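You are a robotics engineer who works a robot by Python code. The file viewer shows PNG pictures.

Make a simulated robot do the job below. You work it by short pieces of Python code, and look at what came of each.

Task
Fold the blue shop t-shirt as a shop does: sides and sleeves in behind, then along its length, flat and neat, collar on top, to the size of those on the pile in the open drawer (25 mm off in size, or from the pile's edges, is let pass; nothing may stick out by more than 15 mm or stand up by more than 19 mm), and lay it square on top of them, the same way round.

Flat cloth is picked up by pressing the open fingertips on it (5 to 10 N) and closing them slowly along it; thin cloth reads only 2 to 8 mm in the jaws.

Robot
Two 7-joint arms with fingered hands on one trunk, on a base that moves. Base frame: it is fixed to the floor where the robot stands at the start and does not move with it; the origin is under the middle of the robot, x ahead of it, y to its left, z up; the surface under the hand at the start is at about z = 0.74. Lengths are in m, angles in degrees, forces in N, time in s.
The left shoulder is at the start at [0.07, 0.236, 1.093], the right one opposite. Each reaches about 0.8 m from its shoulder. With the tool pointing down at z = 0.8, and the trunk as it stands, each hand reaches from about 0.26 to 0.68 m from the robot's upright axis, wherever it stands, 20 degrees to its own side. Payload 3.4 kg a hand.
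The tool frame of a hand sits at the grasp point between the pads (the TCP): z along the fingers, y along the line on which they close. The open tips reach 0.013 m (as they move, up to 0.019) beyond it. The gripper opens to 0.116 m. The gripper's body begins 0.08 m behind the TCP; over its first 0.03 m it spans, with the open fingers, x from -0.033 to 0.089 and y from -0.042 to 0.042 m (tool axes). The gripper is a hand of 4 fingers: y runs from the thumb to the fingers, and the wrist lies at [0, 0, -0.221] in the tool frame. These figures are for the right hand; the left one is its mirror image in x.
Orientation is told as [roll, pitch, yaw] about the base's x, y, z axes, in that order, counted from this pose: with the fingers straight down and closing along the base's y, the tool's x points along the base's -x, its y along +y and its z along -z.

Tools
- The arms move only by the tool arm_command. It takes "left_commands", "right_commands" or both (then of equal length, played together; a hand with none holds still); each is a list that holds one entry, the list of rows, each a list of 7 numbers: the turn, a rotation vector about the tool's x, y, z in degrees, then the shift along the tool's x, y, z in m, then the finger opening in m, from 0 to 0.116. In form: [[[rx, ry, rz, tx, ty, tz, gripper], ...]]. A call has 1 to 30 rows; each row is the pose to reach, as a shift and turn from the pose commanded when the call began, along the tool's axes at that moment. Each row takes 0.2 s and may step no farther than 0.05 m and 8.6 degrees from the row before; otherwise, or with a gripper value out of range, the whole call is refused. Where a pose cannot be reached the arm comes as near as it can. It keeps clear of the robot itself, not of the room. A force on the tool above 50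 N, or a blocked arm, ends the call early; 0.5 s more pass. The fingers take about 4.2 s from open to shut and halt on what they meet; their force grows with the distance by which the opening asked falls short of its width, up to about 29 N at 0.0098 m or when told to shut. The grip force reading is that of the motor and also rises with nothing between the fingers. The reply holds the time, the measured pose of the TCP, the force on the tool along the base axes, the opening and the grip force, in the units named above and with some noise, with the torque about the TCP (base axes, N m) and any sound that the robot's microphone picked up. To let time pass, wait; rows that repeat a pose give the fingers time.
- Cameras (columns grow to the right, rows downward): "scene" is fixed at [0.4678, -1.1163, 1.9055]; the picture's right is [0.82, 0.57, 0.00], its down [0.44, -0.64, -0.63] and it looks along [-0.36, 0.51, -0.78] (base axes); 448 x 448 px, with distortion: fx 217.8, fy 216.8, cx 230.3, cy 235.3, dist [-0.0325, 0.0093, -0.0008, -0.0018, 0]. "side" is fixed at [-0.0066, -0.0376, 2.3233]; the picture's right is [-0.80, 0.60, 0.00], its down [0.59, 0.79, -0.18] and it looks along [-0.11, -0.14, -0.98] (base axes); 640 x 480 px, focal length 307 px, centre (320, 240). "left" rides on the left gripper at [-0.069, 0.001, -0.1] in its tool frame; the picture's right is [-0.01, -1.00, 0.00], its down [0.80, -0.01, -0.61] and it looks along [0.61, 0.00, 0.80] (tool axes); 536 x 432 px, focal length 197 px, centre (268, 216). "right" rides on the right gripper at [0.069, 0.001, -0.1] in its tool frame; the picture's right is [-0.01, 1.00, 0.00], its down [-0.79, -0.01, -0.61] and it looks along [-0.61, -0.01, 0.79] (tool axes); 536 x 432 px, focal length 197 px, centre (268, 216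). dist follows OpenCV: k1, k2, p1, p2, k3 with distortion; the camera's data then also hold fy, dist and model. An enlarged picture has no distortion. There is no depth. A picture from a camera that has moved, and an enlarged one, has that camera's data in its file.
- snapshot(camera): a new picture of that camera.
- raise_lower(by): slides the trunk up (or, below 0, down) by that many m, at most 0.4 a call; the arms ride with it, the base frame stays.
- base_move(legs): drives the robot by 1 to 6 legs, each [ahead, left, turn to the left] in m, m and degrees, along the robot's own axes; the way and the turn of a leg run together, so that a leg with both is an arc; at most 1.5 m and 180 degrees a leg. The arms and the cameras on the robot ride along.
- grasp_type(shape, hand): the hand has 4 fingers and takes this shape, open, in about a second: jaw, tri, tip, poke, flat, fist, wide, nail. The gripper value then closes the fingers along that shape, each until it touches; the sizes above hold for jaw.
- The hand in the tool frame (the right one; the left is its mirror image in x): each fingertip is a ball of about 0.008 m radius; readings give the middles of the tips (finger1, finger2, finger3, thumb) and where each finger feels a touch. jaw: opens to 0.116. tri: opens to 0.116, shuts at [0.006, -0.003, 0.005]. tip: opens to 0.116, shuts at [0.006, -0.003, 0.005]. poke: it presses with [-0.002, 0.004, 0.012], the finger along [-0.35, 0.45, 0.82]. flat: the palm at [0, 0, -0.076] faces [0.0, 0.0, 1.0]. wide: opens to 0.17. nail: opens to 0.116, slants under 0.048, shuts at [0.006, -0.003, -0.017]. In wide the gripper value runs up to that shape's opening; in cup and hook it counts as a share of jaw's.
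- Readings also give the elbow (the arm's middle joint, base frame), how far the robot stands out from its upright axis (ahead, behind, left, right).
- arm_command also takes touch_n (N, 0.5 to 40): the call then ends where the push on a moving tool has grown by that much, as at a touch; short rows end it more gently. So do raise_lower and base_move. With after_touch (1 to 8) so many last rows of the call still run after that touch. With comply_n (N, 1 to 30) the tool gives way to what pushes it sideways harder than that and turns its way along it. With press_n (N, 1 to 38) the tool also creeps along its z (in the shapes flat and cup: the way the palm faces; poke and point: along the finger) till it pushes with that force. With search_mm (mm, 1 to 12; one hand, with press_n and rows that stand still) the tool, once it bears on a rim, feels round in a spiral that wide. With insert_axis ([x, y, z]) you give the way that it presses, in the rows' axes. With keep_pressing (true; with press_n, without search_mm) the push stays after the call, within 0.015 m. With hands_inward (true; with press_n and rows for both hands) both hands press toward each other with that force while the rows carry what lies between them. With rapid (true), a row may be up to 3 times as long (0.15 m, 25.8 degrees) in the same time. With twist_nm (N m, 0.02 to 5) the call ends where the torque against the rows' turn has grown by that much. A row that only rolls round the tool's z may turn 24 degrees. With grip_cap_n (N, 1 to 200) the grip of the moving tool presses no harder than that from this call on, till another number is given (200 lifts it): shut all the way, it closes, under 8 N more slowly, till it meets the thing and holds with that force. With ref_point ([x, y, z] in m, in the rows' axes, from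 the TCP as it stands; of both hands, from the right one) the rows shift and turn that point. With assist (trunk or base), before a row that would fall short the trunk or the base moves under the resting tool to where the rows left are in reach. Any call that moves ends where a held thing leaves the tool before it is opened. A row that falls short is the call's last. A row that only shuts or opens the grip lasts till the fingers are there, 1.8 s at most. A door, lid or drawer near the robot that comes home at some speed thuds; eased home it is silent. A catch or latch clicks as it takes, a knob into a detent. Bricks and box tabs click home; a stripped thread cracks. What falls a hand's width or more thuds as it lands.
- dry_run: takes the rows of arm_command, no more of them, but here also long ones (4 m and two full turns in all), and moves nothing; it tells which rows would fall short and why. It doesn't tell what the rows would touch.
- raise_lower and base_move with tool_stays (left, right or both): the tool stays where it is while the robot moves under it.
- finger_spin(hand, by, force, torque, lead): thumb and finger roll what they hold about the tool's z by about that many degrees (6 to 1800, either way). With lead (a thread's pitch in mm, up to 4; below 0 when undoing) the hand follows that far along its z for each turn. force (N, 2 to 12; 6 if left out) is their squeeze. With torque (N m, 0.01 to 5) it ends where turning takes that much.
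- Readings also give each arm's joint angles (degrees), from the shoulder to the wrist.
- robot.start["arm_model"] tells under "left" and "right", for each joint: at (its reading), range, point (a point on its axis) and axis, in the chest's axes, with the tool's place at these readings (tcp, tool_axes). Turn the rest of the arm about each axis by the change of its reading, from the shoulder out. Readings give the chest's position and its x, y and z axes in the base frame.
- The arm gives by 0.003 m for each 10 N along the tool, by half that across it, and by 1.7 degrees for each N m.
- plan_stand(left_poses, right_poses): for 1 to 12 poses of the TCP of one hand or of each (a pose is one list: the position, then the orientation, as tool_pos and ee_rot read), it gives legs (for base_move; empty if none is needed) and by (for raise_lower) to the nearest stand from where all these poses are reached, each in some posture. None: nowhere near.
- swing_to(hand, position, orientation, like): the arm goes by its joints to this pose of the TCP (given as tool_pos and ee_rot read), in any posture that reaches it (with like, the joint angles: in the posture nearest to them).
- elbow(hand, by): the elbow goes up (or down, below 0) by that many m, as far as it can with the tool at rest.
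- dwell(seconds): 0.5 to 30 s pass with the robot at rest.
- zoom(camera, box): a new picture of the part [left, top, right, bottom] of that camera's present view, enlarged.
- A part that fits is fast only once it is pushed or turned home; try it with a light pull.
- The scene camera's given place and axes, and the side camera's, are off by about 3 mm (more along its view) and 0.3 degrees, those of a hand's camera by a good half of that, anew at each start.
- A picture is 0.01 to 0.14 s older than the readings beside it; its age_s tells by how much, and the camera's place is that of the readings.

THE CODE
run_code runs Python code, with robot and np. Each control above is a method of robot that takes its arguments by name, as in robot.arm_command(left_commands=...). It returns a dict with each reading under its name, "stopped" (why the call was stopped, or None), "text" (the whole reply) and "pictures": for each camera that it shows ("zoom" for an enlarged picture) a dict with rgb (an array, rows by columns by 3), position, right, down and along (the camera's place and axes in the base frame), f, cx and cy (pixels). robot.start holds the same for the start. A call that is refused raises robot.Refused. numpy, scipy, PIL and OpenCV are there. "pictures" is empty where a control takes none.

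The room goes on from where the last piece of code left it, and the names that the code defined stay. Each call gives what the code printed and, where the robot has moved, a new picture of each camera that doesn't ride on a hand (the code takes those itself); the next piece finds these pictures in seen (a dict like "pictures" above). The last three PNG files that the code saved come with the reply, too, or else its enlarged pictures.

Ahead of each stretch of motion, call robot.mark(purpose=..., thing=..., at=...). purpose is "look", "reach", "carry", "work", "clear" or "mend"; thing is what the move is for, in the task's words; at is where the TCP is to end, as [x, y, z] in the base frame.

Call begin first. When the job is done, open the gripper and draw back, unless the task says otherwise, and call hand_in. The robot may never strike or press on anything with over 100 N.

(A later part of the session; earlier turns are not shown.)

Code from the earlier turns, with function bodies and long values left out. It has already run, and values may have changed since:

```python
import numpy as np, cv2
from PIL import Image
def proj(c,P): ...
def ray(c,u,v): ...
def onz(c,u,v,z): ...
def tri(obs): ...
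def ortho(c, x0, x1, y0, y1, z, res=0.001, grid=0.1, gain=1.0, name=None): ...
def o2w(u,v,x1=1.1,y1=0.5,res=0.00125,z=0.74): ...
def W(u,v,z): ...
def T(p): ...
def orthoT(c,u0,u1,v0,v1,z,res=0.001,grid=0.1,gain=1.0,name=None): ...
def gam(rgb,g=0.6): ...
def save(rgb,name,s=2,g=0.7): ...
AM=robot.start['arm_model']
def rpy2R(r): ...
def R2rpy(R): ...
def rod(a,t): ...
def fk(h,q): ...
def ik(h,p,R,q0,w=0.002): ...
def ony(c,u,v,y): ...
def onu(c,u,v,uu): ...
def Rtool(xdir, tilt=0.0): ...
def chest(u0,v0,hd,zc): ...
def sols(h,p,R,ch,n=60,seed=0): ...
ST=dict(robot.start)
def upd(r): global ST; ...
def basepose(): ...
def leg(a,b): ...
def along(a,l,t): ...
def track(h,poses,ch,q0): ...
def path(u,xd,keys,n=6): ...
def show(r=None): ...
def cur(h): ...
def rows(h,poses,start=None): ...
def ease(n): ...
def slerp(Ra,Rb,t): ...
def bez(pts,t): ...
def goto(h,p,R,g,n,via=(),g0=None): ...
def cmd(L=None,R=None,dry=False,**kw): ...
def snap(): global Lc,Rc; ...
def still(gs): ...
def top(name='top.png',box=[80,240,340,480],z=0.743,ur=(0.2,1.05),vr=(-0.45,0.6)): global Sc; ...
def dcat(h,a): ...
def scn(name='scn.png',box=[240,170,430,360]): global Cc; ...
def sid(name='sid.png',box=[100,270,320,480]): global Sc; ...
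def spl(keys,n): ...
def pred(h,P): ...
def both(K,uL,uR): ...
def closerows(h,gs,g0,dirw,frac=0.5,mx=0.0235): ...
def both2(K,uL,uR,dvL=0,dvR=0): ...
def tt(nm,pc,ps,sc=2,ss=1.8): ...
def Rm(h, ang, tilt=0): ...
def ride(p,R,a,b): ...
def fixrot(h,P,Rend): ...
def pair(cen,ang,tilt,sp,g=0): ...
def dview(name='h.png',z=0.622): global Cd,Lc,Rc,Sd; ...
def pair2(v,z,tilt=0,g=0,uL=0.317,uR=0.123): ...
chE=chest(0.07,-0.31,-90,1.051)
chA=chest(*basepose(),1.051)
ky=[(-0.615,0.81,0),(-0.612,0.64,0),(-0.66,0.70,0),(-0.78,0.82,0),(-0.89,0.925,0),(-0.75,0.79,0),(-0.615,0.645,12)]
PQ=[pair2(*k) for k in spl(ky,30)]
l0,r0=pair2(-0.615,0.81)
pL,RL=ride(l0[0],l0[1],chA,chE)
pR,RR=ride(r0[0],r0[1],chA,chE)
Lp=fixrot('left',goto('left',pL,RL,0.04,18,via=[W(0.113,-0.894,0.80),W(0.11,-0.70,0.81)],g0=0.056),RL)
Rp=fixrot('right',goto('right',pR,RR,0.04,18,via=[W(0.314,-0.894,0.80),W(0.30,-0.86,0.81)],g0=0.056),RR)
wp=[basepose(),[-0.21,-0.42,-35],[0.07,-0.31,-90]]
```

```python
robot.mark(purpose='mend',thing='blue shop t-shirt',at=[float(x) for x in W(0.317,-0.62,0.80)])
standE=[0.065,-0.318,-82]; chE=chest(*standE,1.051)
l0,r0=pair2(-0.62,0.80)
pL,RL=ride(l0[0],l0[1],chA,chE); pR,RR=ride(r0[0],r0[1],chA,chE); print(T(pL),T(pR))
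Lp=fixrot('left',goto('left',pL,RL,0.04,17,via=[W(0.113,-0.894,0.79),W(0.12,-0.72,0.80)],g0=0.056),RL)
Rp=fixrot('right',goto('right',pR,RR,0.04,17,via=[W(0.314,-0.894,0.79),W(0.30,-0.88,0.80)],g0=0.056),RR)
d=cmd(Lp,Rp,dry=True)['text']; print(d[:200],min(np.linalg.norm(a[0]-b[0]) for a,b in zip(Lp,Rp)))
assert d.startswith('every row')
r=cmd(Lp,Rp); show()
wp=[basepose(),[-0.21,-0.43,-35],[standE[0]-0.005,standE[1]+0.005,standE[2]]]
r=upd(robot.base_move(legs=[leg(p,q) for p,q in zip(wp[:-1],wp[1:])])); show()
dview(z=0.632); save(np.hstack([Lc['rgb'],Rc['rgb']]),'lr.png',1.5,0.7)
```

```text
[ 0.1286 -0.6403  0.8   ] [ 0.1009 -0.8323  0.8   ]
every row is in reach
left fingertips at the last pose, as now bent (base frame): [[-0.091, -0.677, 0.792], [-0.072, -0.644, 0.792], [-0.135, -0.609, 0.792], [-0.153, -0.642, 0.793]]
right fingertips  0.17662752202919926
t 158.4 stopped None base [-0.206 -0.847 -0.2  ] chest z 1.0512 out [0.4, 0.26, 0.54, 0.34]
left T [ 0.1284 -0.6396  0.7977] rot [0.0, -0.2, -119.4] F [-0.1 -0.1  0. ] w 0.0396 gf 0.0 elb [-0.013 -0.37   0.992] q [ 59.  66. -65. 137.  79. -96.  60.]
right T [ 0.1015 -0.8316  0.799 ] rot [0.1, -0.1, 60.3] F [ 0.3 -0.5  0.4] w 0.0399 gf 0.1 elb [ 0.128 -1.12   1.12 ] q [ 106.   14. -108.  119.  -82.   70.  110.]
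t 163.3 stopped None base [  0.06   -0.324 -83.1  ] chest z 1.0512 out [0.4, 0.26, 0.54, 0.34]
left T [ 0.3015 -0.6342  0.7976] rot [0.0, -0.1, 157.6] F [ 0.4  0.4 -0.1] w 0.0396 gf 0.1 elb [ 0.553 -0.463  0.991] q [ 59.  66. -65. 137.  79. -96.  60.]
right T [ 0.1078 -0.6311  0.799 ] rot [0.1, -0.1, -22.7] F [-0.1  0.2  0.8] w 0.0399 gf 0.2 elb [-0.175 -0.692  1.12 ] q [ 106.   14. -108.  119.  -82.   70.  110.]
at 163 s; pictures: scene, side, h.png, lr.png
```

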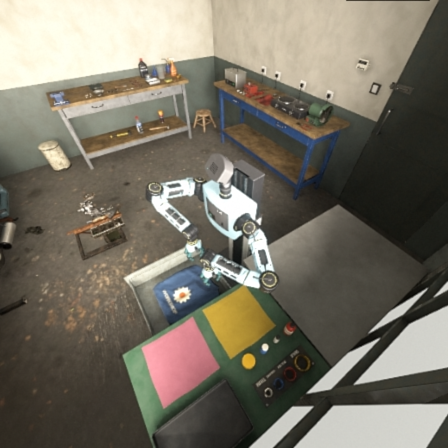

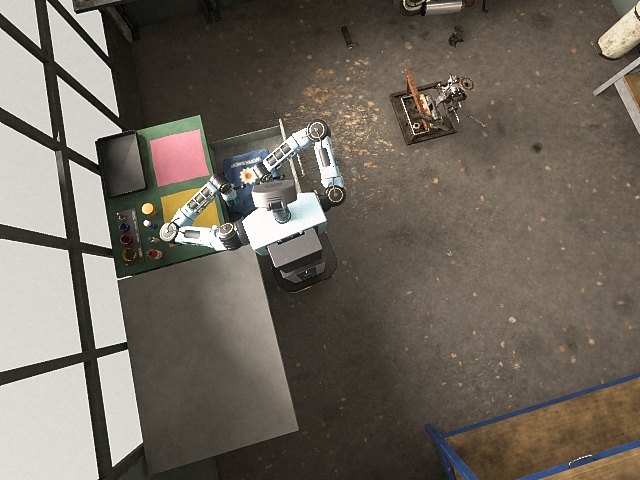

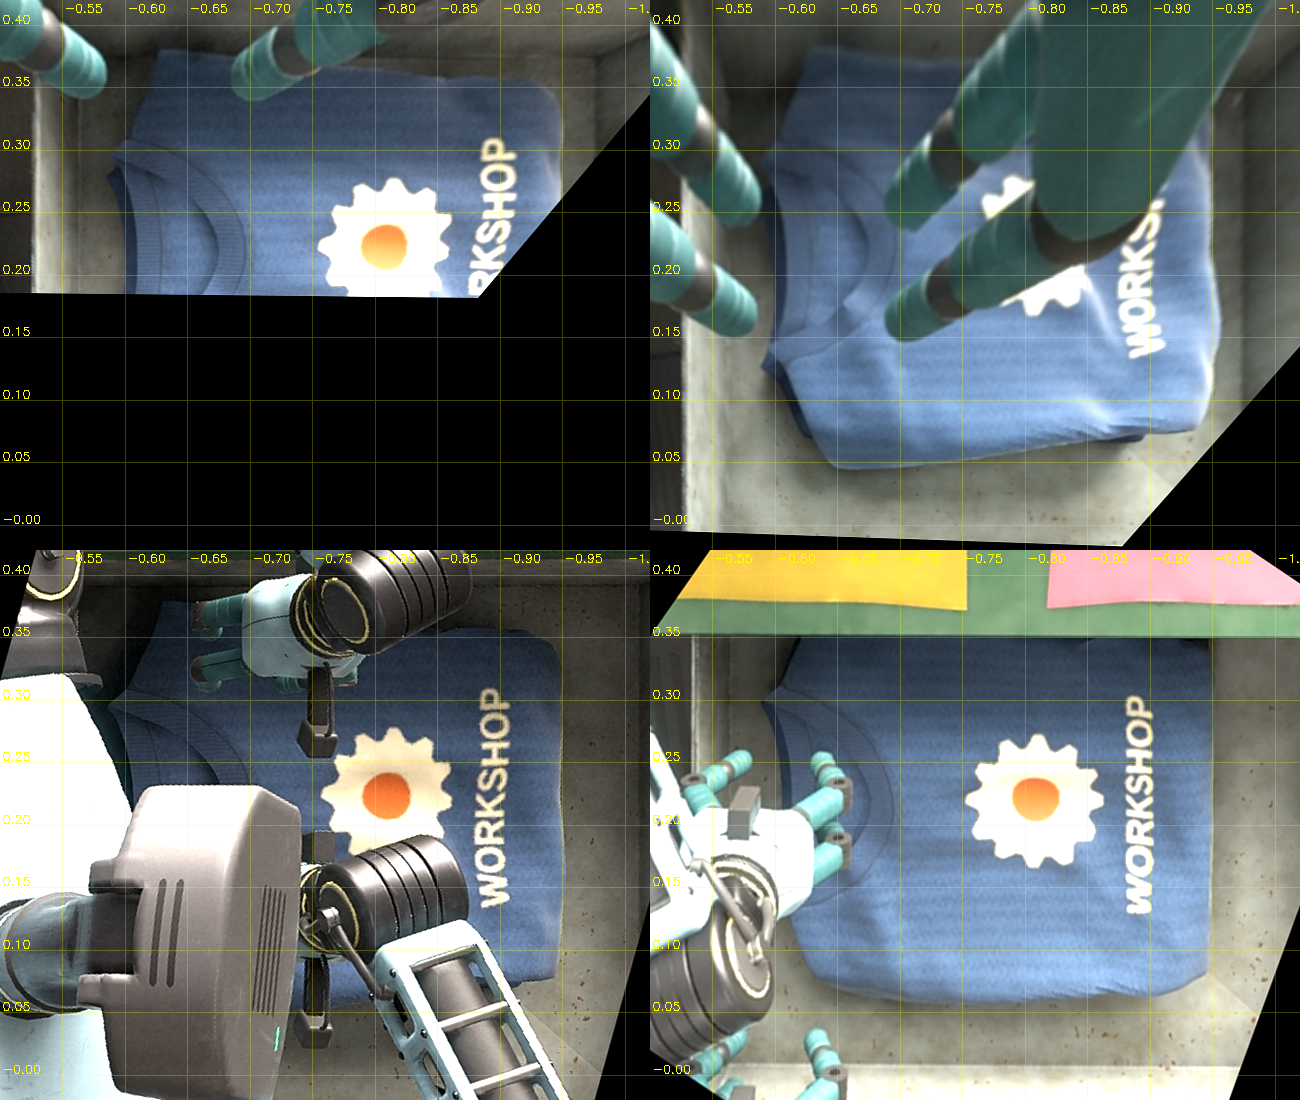

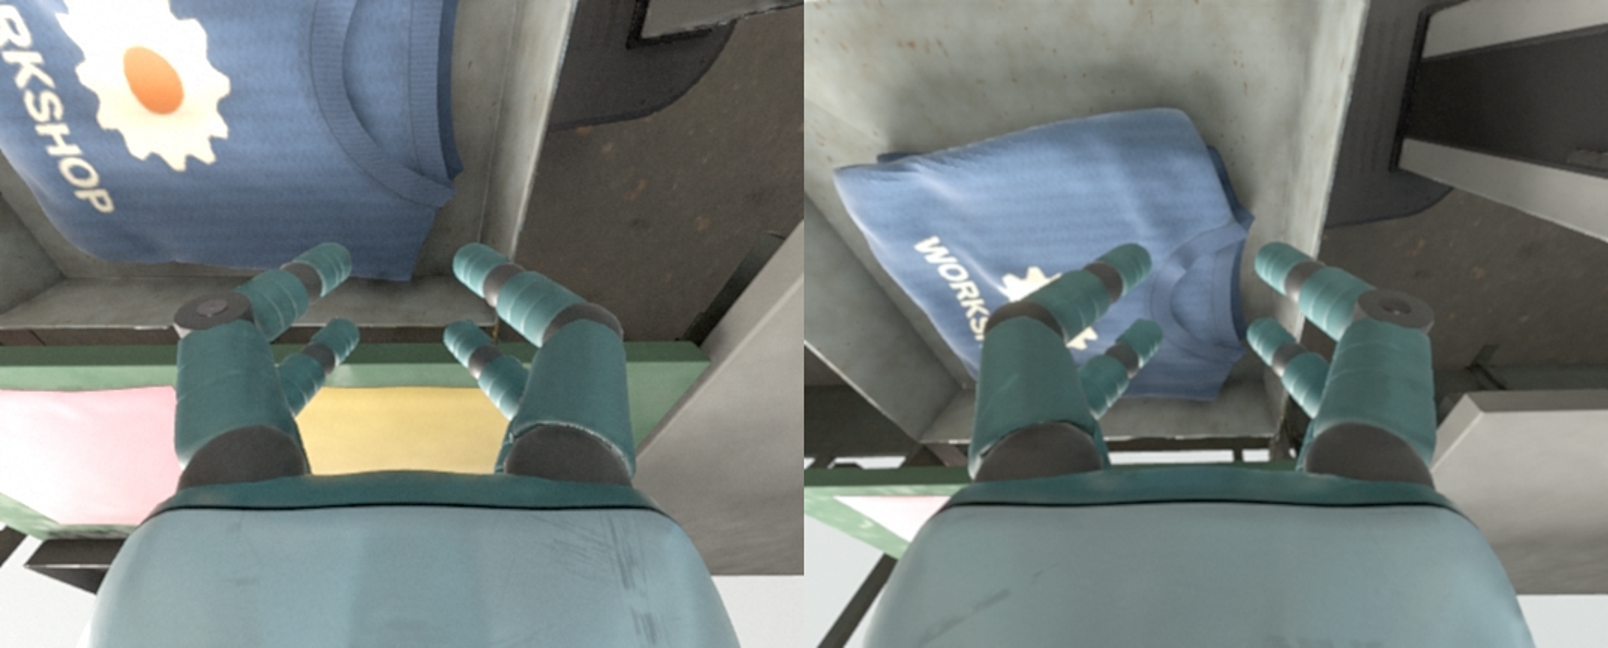

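```python
Lp=goto('left',W(0.317,-0.613,0.662),Rtool(1),0.026,10,via=[W(0.317,-0.613,0.74)],g0=0.04)
Rp=goto('right',W(0.122,-0.617,0.662),Rtool(-1),0.026,10,via=[W(0.122,-0.617,0.74)],g0=0.04)
d=cmd(Lp,Rp,dry=True)['text']; print(d[:100])
r=cmd(Lp,Rp); show(); snap(); save(np.hstack([Lc['rgb'],Rc['rgb']]),'lr.png',1.5,0.7)
a=robot.zoom(camera='left',box=[180,100,360,280])['pictures']['zoom']; b=robot.zoom(camera='right',box=[180,100,360,280])['pictures']['zoom']
save(np.hstack([a['rgb'],b['rgb']]),'z.png',1.5,0.7)
Image.fromarray(np.hstack([orthoT(Lc,0.24,0.40,-0.69,-0.54,0.634,res=0.00025,grid=0.01,gain=1.2),orthoT(Rc,0.03,0.19,-0.69,-0.54,0.634,res=0.00025,grid=0.01,gain=1.2)[:640]][:2]) if False else np.hstack([orthoT(Lc,0.24,0.40,-0.69,-0.54,0.634,res=0.00025,grid=0.02,gain=1.2)[:640,:600],orthoT(Rc,0.03,0.19,-0.69,-0.54,0.634,res=0.00025,grid=0.02,gain=1.2)[:640,:600]])).save('h.png')
print(ST['left_fingertips'],ST['right_fingertips'])
```

```text
every row is in reach
left fingertips at the last pose, as now bent (base frame): [[0.045, -0.706, 0
t 165.7 stopped None base [  0.061  -0.324 -83.1  ] chest z 1.0512 out [0.4, 0.26, 0.54, 0.3]
left T [ 0.3179 -0.6126  0.6616] rot [-0.2, -0.2, 158.6] F [ 0.4 -0.2  0.1] w 0.0251 gf 0.0 elb [ 0.553 -0.433  0.959] q [ 42.  67. -76. 130.  57. -79.  57.]
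right T [ 0.1228 -0.6174  0.662 ] rot [0.2, 0.1, -21.4] F [-0.7 -0.2  0.6] w 0.0267 gf 0.1 elb [-0.125 -0.697  1.042] q [  91.    3. -122.  108. -100.   60.  114.]
[[-0.0192, 0.0214, 0.0051], [0.0189, 0.0213, 0.0051], [0.019, -0.021, 0.0049], [-0.0191, -0.0208, 0.005]] [[0.0191, 0.0212, 0.004], [-0.0196, 0.0205, 0.005], [-0.0191, -0.0219, 0.004], [0.0184, -0.0208, 0.0039]]
at 166 s; pictures: scene, side, lr.png, z.png, h.png
```

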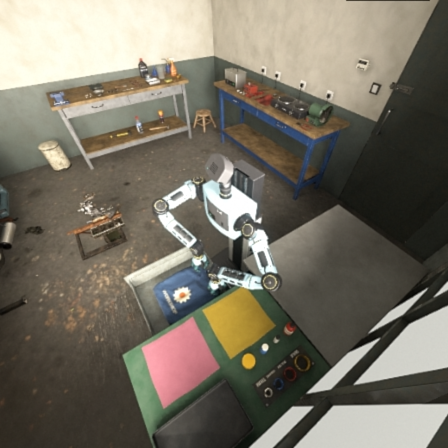

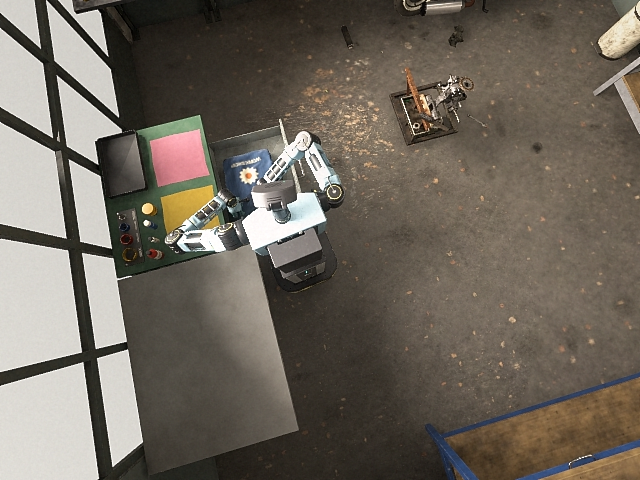

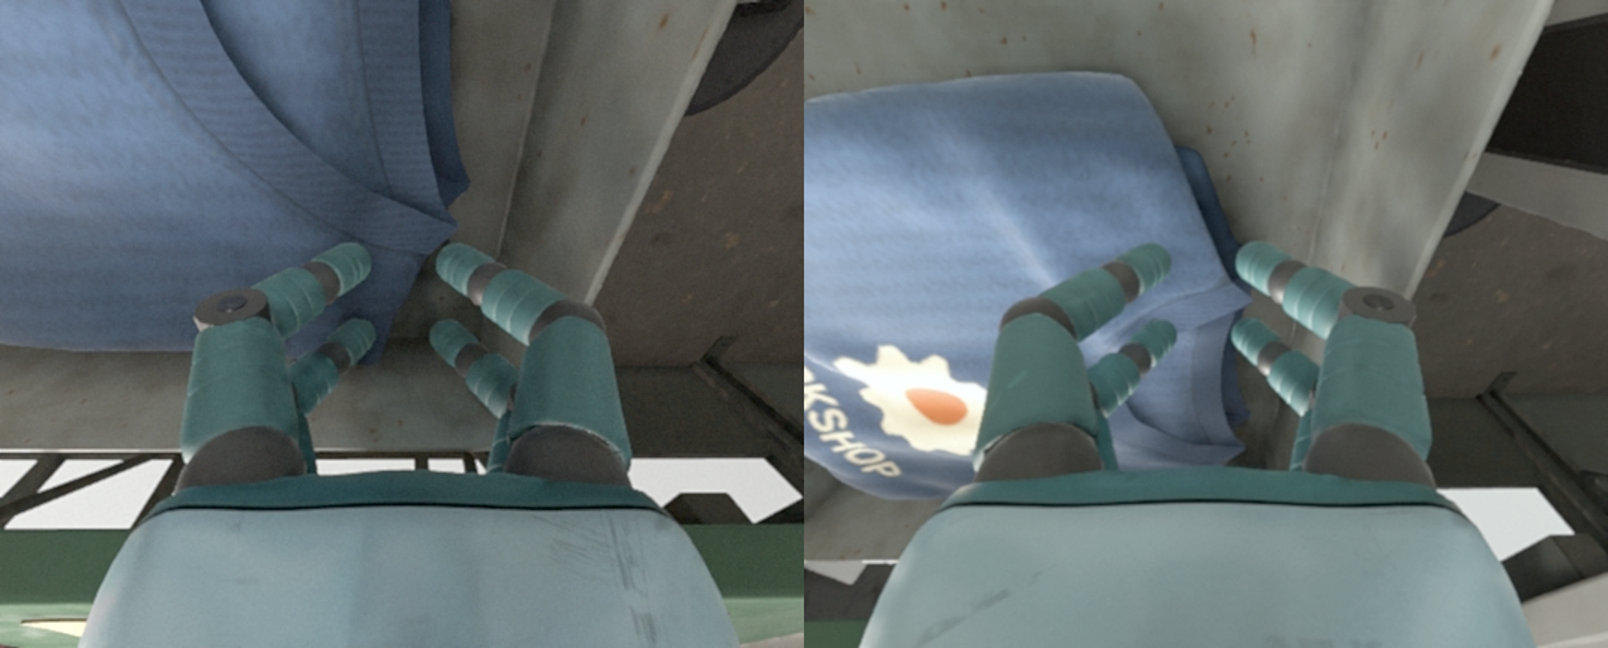

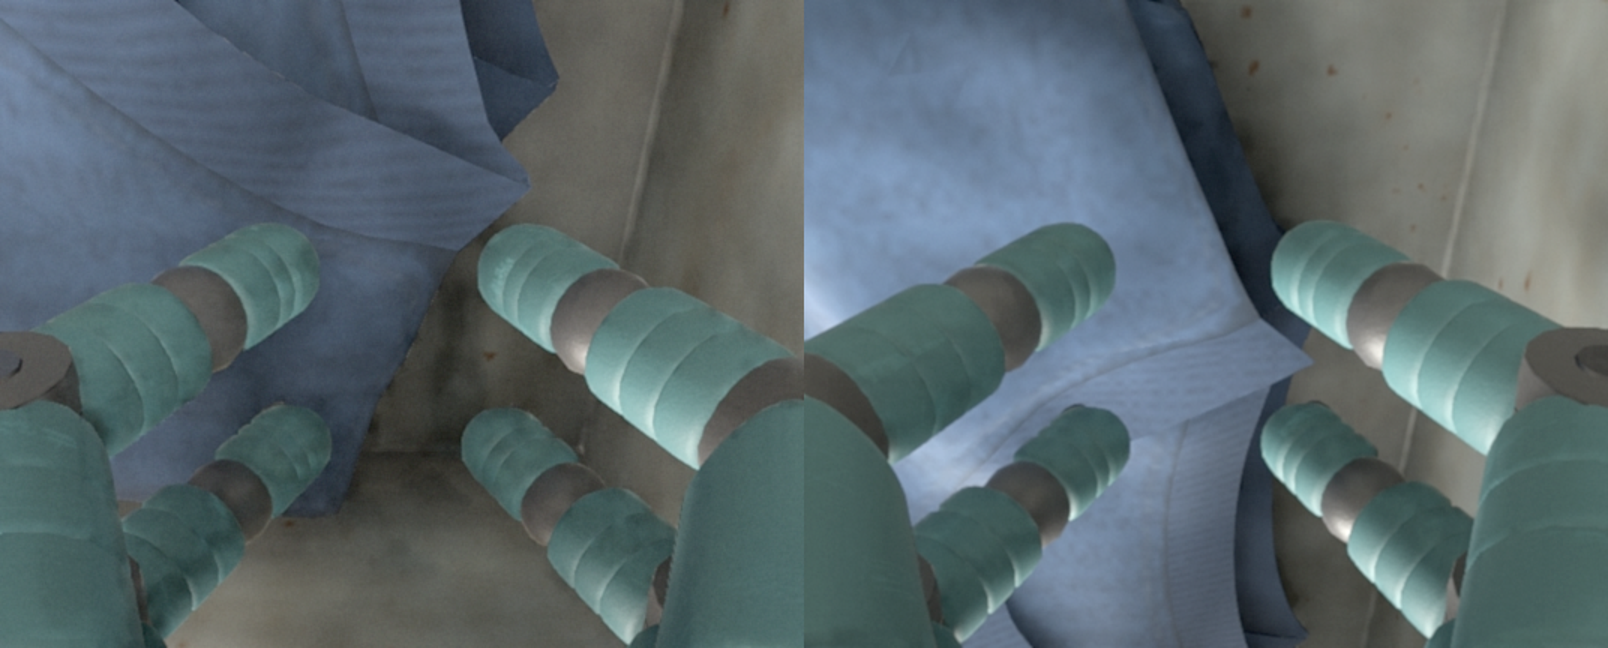

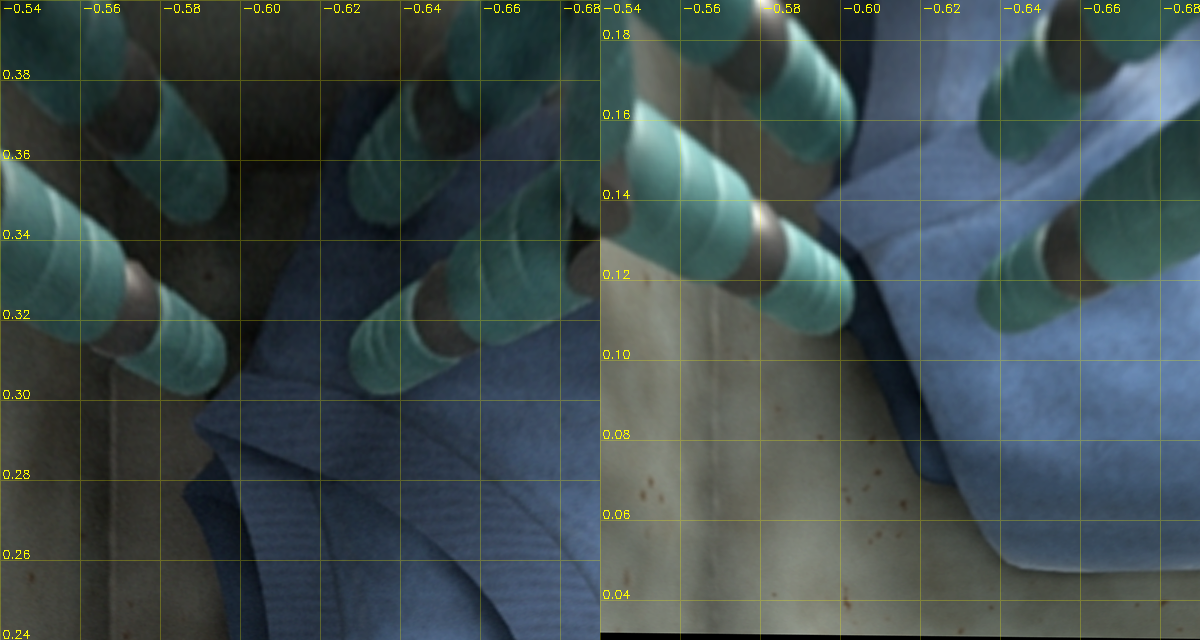

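```python
robot.mark(purpose='mend',thing='blue shop t-shirt',at=[float(x) for x in W(0.316,-0.6165,0.64)])
r=cmd(goto('left',W(0.316,-0.6165,0.644),Rtool(1),0.03,3),goto('right',W(0.121,-0.6205,0.644),Rtool(-1),0.03,3)); show()
r=upd(robot.arm_command(left_commands=still([0.03]*7),right_commands=still([0.03]*7),press_n=6)); show()
print(ST['left_moment'],ST['right_moment'],ST['left_fingertips'],ST['right_fingertips'])
def hz(name='z.png',box=[180,100,360,280],g=0.7):
    global a,b
    a=robot.zoom(camera='left',box=box)['pictures']['zoom']; b=robot.zoom(camera='right',box=box)['pictures']['zoom']
    save(np.hstack([a['rgb'],b['rgb']]),name,1.5,g)
hz()
```

```text
t 166.8 stopped None base [  0.061  -0.324 -83.1  ] chest z 1.0519 out [0.4, 0.26, 0.54, 0.3]
left T [ 0.3161 -0.6168  0.6442] rot [0.0, 0.2, 158.6] F [-0.   0.6  0.7] w 0.029 gf 0.1 elb [ 0.548 -0.438  0.95 ] q [ 41.  65. -77. 127.  54. -78.  57.]
right T [ 0.1212 -0.6203  0.6443] rot [-0.4, 0.0, -21.4] F [-1.  0.  1.] w 0.0304 gf 0.0 elb [-0.122 -0.696  1.035] q [  90.    2. -124.  107. -102.   58.  115.]
t 168.7 stopped None base [  0.061  -0.324 -83.1  ] chest z 1.0519 out [0.4, 0.26, 0.54, 0.3]
left T [ 0.3157 -0.6167  0.6402] rot [0.4, 0.1, 158.7] F [1.5 1.2 5.8] w 0.0297 gf 0.0 elb [ 0.547 -0.437  0.948] q [ 41.  65. -78. 127.  53. -77.  58.]
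right T [ 0.121  -0.6199  0.64  ] rot [-0.5, 0.0, -21.4] F [-0.2  0.3  2.9] w 0.0287 gf 0.0 elb [-0.121 -0.695  1.032] q [  89.    2. -125.  106. -102.   57.  115.]
[-0.1, 0.04, 0.03] [-0.05, -0.04, 0.01] [[-0.0187, 0.0226, 0.0043], [0.0189, 0.022, 0.0042], [0.0188, -0.0232, 0.006], [-0.0188, -0.023, 0.0049]] [[0.0189, 0.0223, 0.005], [-0.0193, 0.0229, 0.005], [-0.0194, -0.0235, 0.0048], [0.019, -0.0229, 0.005]]
at 169 s; pictures: scene, side, z.png
```

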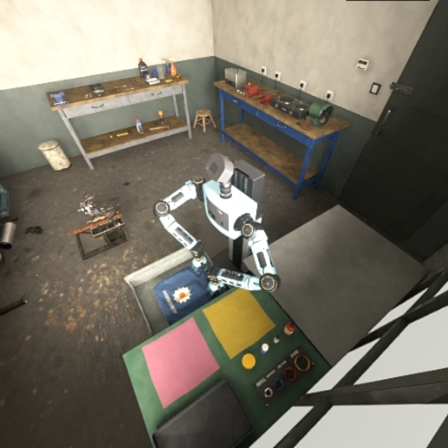

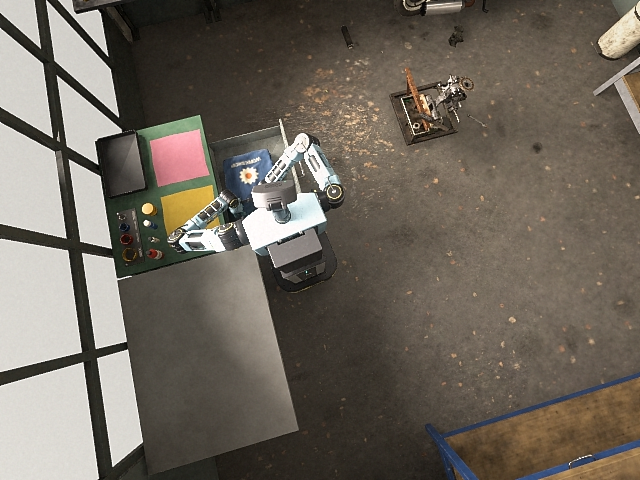

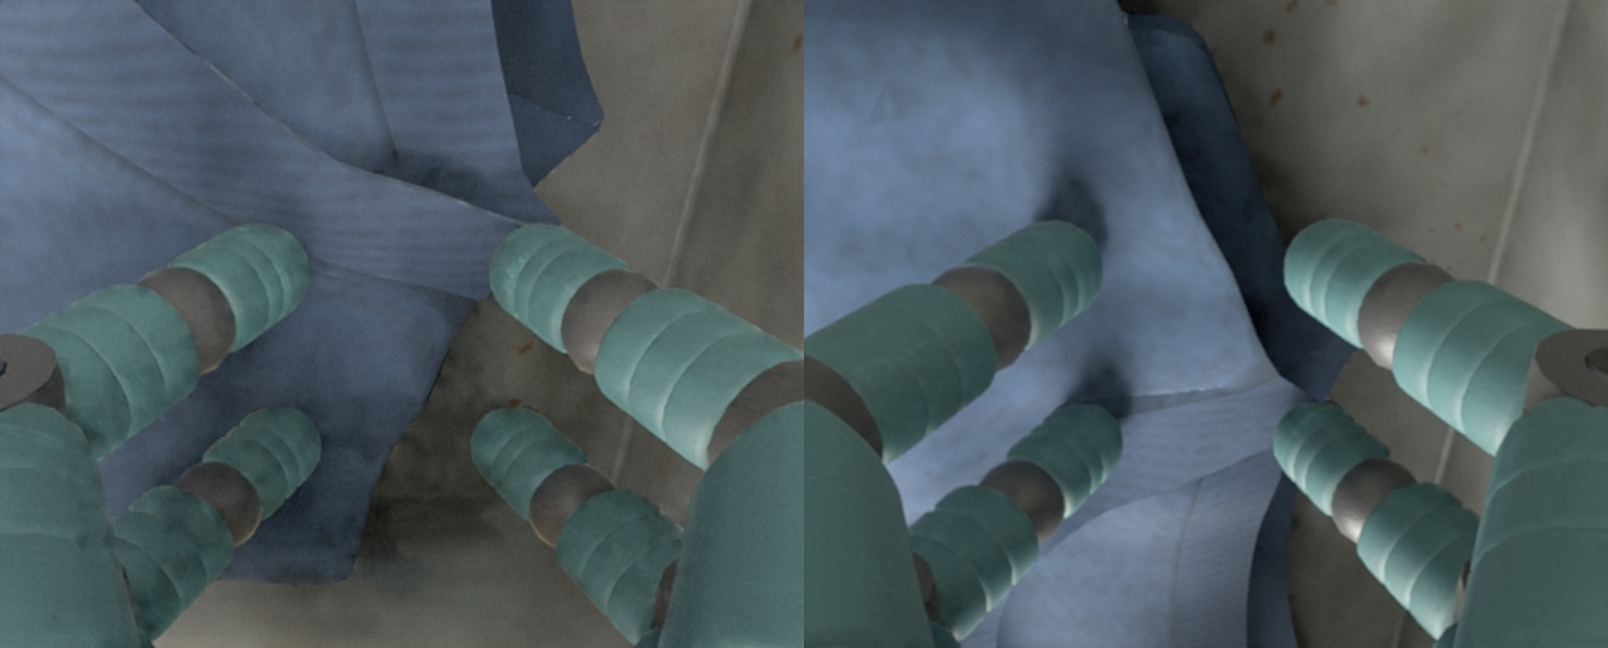

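```python
gs=[0.03]*3+[0.024,0.018,0.012,0.0,0.0]
r=upd(robot.arm_command(left_commands=still(gs),right_commands=still(gs),press_n=6)); show()
print(ST['left_fingertips'],ST['right_fingertips']); hz('z0.png')
```

```text
t 170.3 stopped stopped in row 4 (left hand): the held thing left the tool; the commanded pose is now the measured one base [  0.061  -0.324 -83.1  ] chest z 1.0519 out [0.4, 0.26, 0.54, 0.3]
left T [ 0.3154 -0.6163  0.6387] rot [0.2, 0.1, 158.6] F [0.5 1.4 0.8] w 0.0241 gf 0.0 elb [ 0.547 -0.437  0.947] q [ 41.  65. -78. 127.  53. -77.  57.]
right T [ 0.1212 -0.6203  0.6387] rot [-0.5, 0.0, -21.4] F [-0.7 -1.3  1.6] w 0.0135 gf 8.5 elb [-0.12  -0.695  1.031] q [  89.    2. -125.  106. -102.   57.  115.]
[[-0.0198, 0.0179, 0.005], [0.0191, 0.0195, 0.0033], [0.019, -0.0192, 0.0045], [-0.0188, -0.0197, 0.0041]] [[0.0183, 0.0069, 0.0014], [-0.0192, 0.007, 0.001], [-0.0184, -0.0083, 0.0005], [0.0183, -0.009, 0.002]]
at 171 s; pictures: scene, side, z0.png
```

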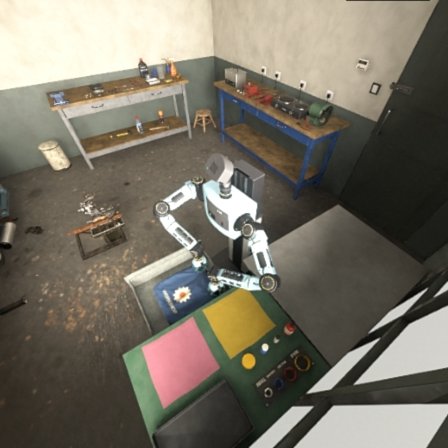

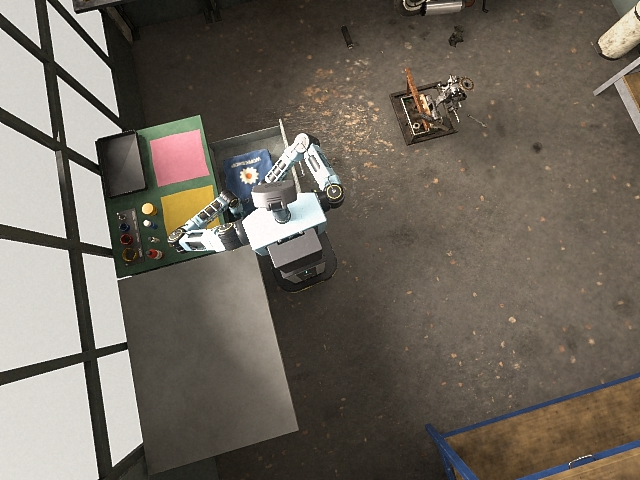

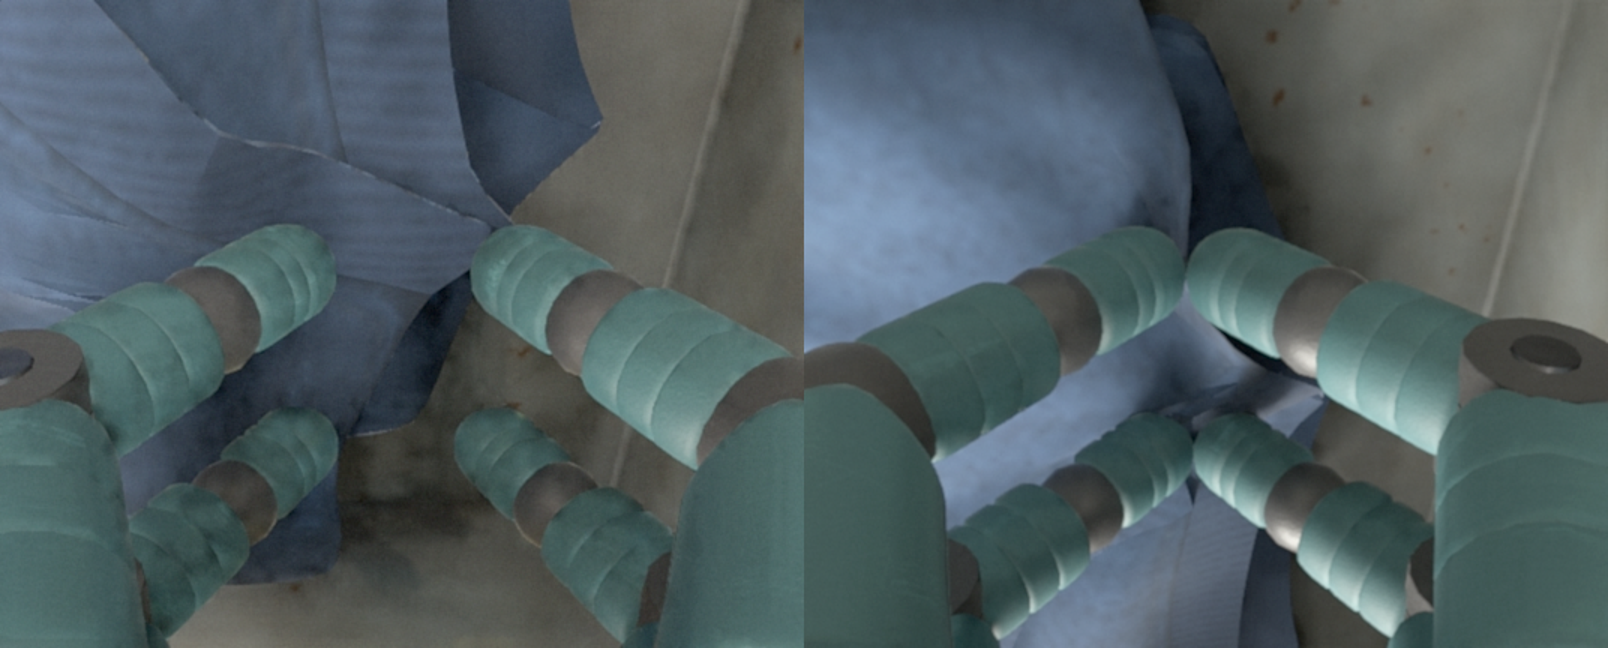

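```python
Lp=[(W(0.316,-0.6165-0.002*i,0.639+0.007*(i+1)),Rtool(1,0),g) for i,g in enumerate([0.024,0.024,0.034])]
Rp=[(W(0.121,-0.6205-0.002*i,0.639+0.007*(i+1)),Rtool(-1,0),0) for i in range(3)]
r=cmd(Lp,Rp); show(); print(ST['left_fingertips'],ST['right_fingertips']); hz(); snap(); save(np.hstack([Lc['rgb'],Rc['rgb']]),'lr.png',1.5,0.7)
```

```text
t 171.8 stopped None base [  0.061  -0.324 -83.1  ] chest z 1.0519 out [0.4, 0.26, 0.54, 0.3]
left T [ 0.3161 -0.6211  0.6601] rot [0.2, 0.1, 158.7] F [ 0.   0.2 -0.4] w 0.034 gf 0.0 elb [ 0.55  -0.438  0.954] q [ 42.  66. -76. 129.  56. -79.  57.]
right T [ 0.1206 -0.6242  0.6596] rot [0.0, -0.2, -21.4] F [-1.  -0.7 -0.6] w 0.0099 gf 28.8 elb [-0.128 -0.697  1.044] q [  92.    4. -123.  108. -100.   58.  114.]
[[-0.0189, 0.0252, 0.0052], [0.0188, 0.0251, 0.0048], [0.0193, -0.0248, 0.0047], [-0.0191, -0.025, 0.0039]] [[0.0194, 0.006, 0.002], [-0.0188, 0.0059, 0.0016], [-0.0186, -0.0076, 0.0019], [0.0187, -0.0078, 0.0018]]
at 172 s; pictures: scene, side, z.png, lr.png
```

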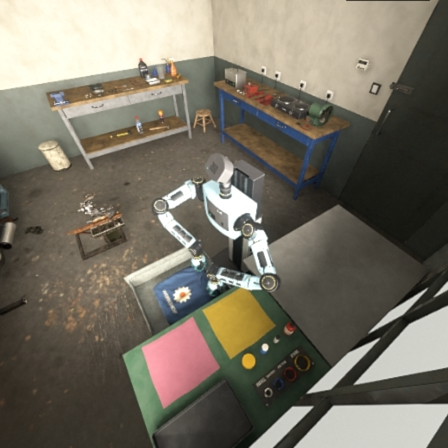

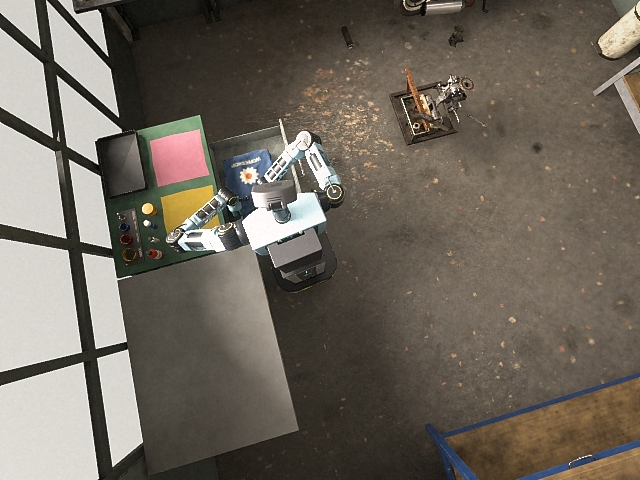

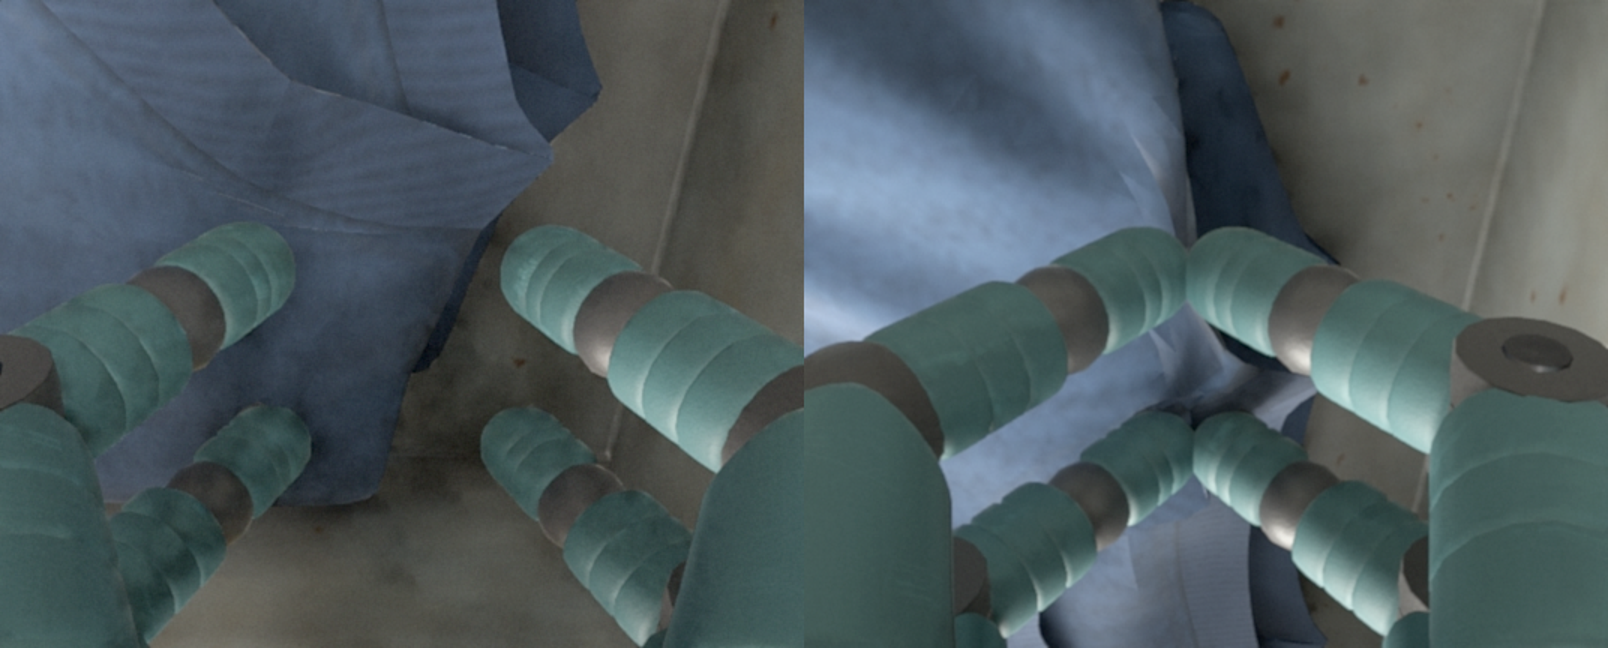

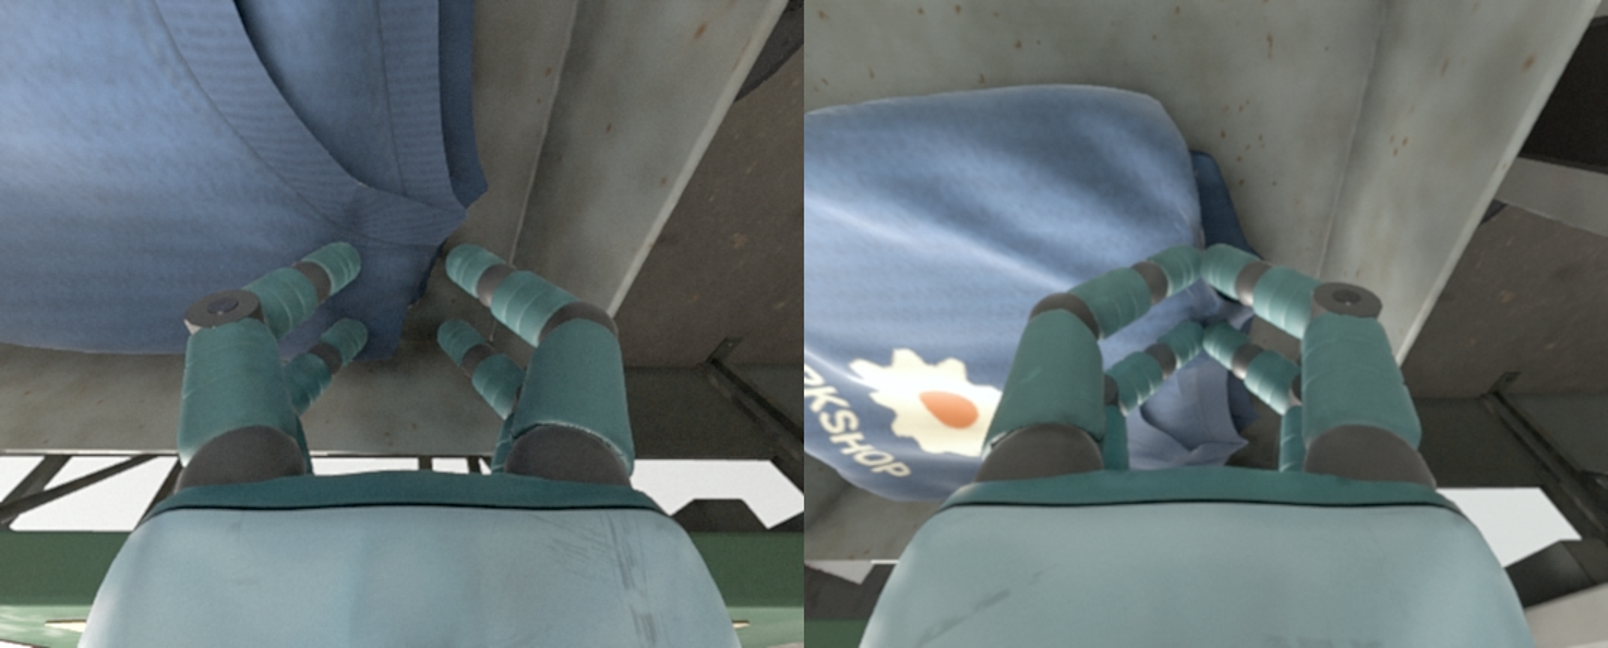

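```python
import inspect
show()
hz()
dview()
```

```text
t 171.8 stopped None base [  0.061  -0.324 -83.1  ] chest z 1.0519 out [0.4, 0.26, 0.54, 0.3]
left T [ 0.3161 -0.6211  0.6601] rot [0.2, 0.1, 158.7] F [ 0.   0.2 -0.4] w 0.034 gf 0.0 elb [ 0.55  -0.438  0.954] q [ 42.  66. -76. 129.  56. -79.  57.]
right T [ 0.1206 -0.6242  0.6596] rot [0.0, -0.2, -21.4] F [-1.  -0.7 -0.6] w 0.0099 gf 28.8 elb [-0.128 -0.697  1.044] q [  92.    4. -123.  108. -100.   58.  114.]
at 172 s; pictures: z.png, h.png
```

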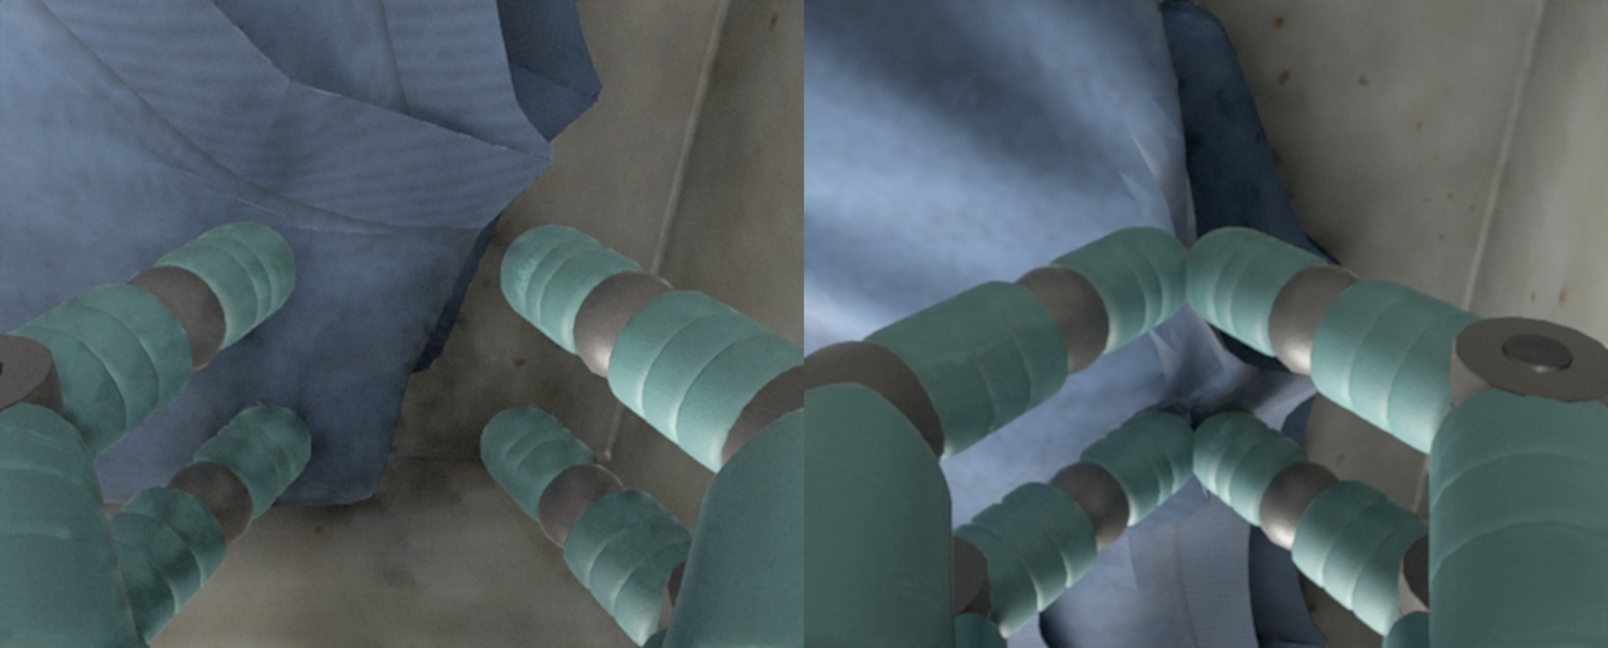

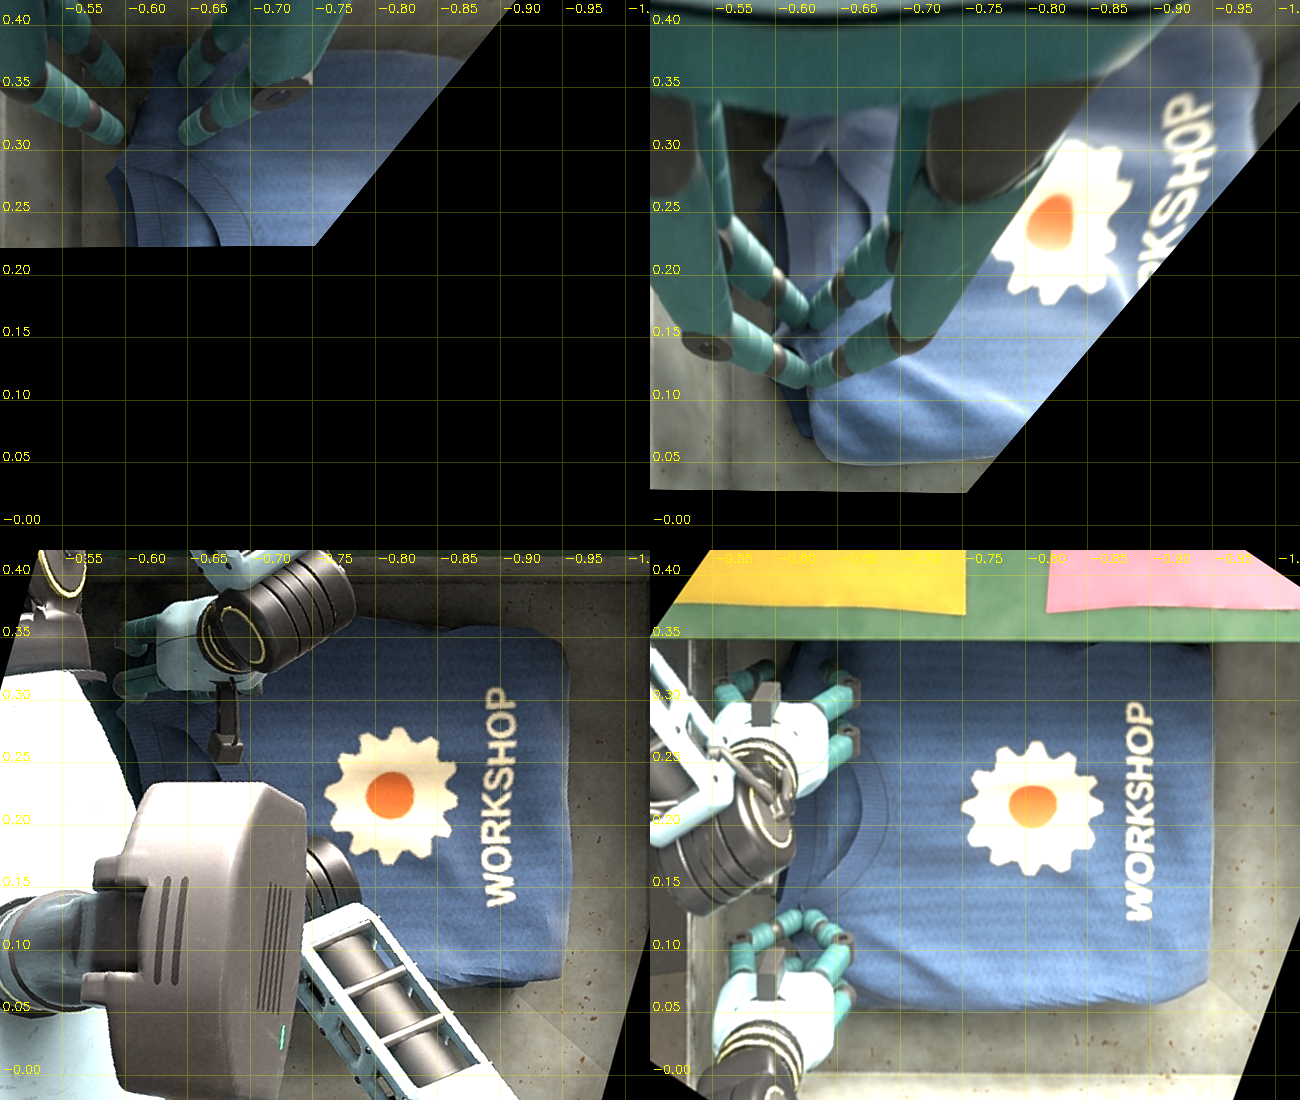

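```python
robot.mark(purpose='mend',thing='blue shop t-shirt',at=list(W(0.3165,-0.625,0.640)))
P=goto('left',W(0.3165,-0.625,0.644),Rtool(1,3),0.034,4)
r=cmd(L=P)
r=upd(robot.arm_command(left_commands=still([0.034]*6),press_n=9))
show(); print(r['text'])
hz()
```

```text
t 175.0 stopped None base [  0.061  -0.324 -83.1  ] chest z 1.0519 out [0.4, 0.26, 0.54, 0.3]
left T [ 0.3162 -0.625   0.6392] rot [3.2, -0.1, 158.7] F [0.2 2.  7.6] w 0.0343 gf 0.0 elb [ 0.548 -0.435  0.948] q [ 40.  65. -77. 127.  50. -75.  58.]
right T [ 0.1206 -0.6239  0.6596] rot [0.0, -0.2, -21.4] F [-0.9 -0.8 -0.4] w 0.0099 gf 29.2 elb [-0.128 -0.697  1.043] q [  91.    4. -123.  108. -100.   58.  113.]
time: 175.0
left_tool_pos: [0.0676, -0.6972, 0.6392]
left_ee_rot: [3.2, -0.1, 158.7]
left_force: [0.9, 1.8, 7.6]
left_mean force: [1.08, 0.88, 4.57]
left_moment: [-0.15, 0.12, 0.0]
left_grip_width: 0.0343
left_grasp_force: 0.0
left_shape: jaw
left_fingertips: [[-0.0189, 0.0252, 0.0052], [0.0192, 0.0246, 0.0038], [0.0193, -0.0248, 0.0047], [-0.0191, -0.025, 0.0039]]
left_joint angles: [39.8, 65.1, -77.1, 127.2, 50.4, -74.8, 57.9]
left_elbow: [0.353, -0.604, 0.948]
right_tool_pos: [-0.1143, -0.6251, 0.6596]
right_ee_rot: [0.0, -0.2, -21.4]
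right_force: [-1.1, -0.4, -0.4]
right_mean force: [-0.96, -0.41, -0.4]
right_moment: [0.04, -0.18, -0.02]
right_grip_width: 0.0099
right_grasp_force: 29.2
right_shape: jaw
right_fingertips: [[0.0194, 0.006, 0.002], [-0.0188, 0.0059, 0.0016], [-0.0186, -0.0076, 0.0019], [0.0187, -0.0078, 0.0018]]
right_joint angles: [91.4, 3.9, -122.7, 107.9, -99.8, 58.5, 113.4]
right_elbow: [-0.373, -0.603, 1.043]
left joints allow a turn about the tool's z of: [240.0, -120.0]
trunk travel left (down, up): [-0.558, 0.382]
robot x, y, heading: [-0.0613, -0.3239, -104.4]
stands out: [0.4, 0.26, 0.54, 0.3]
chest position: [-0.0634, -0.3285, 1.0519]
chest axes: [[-0.2493, -0.9684, -0.0014], [0.9684, -0.2493, -0.0008], [0.0005, -0.0015, 1.0]]
at 175 s; pictures: scene, side, z.png
```

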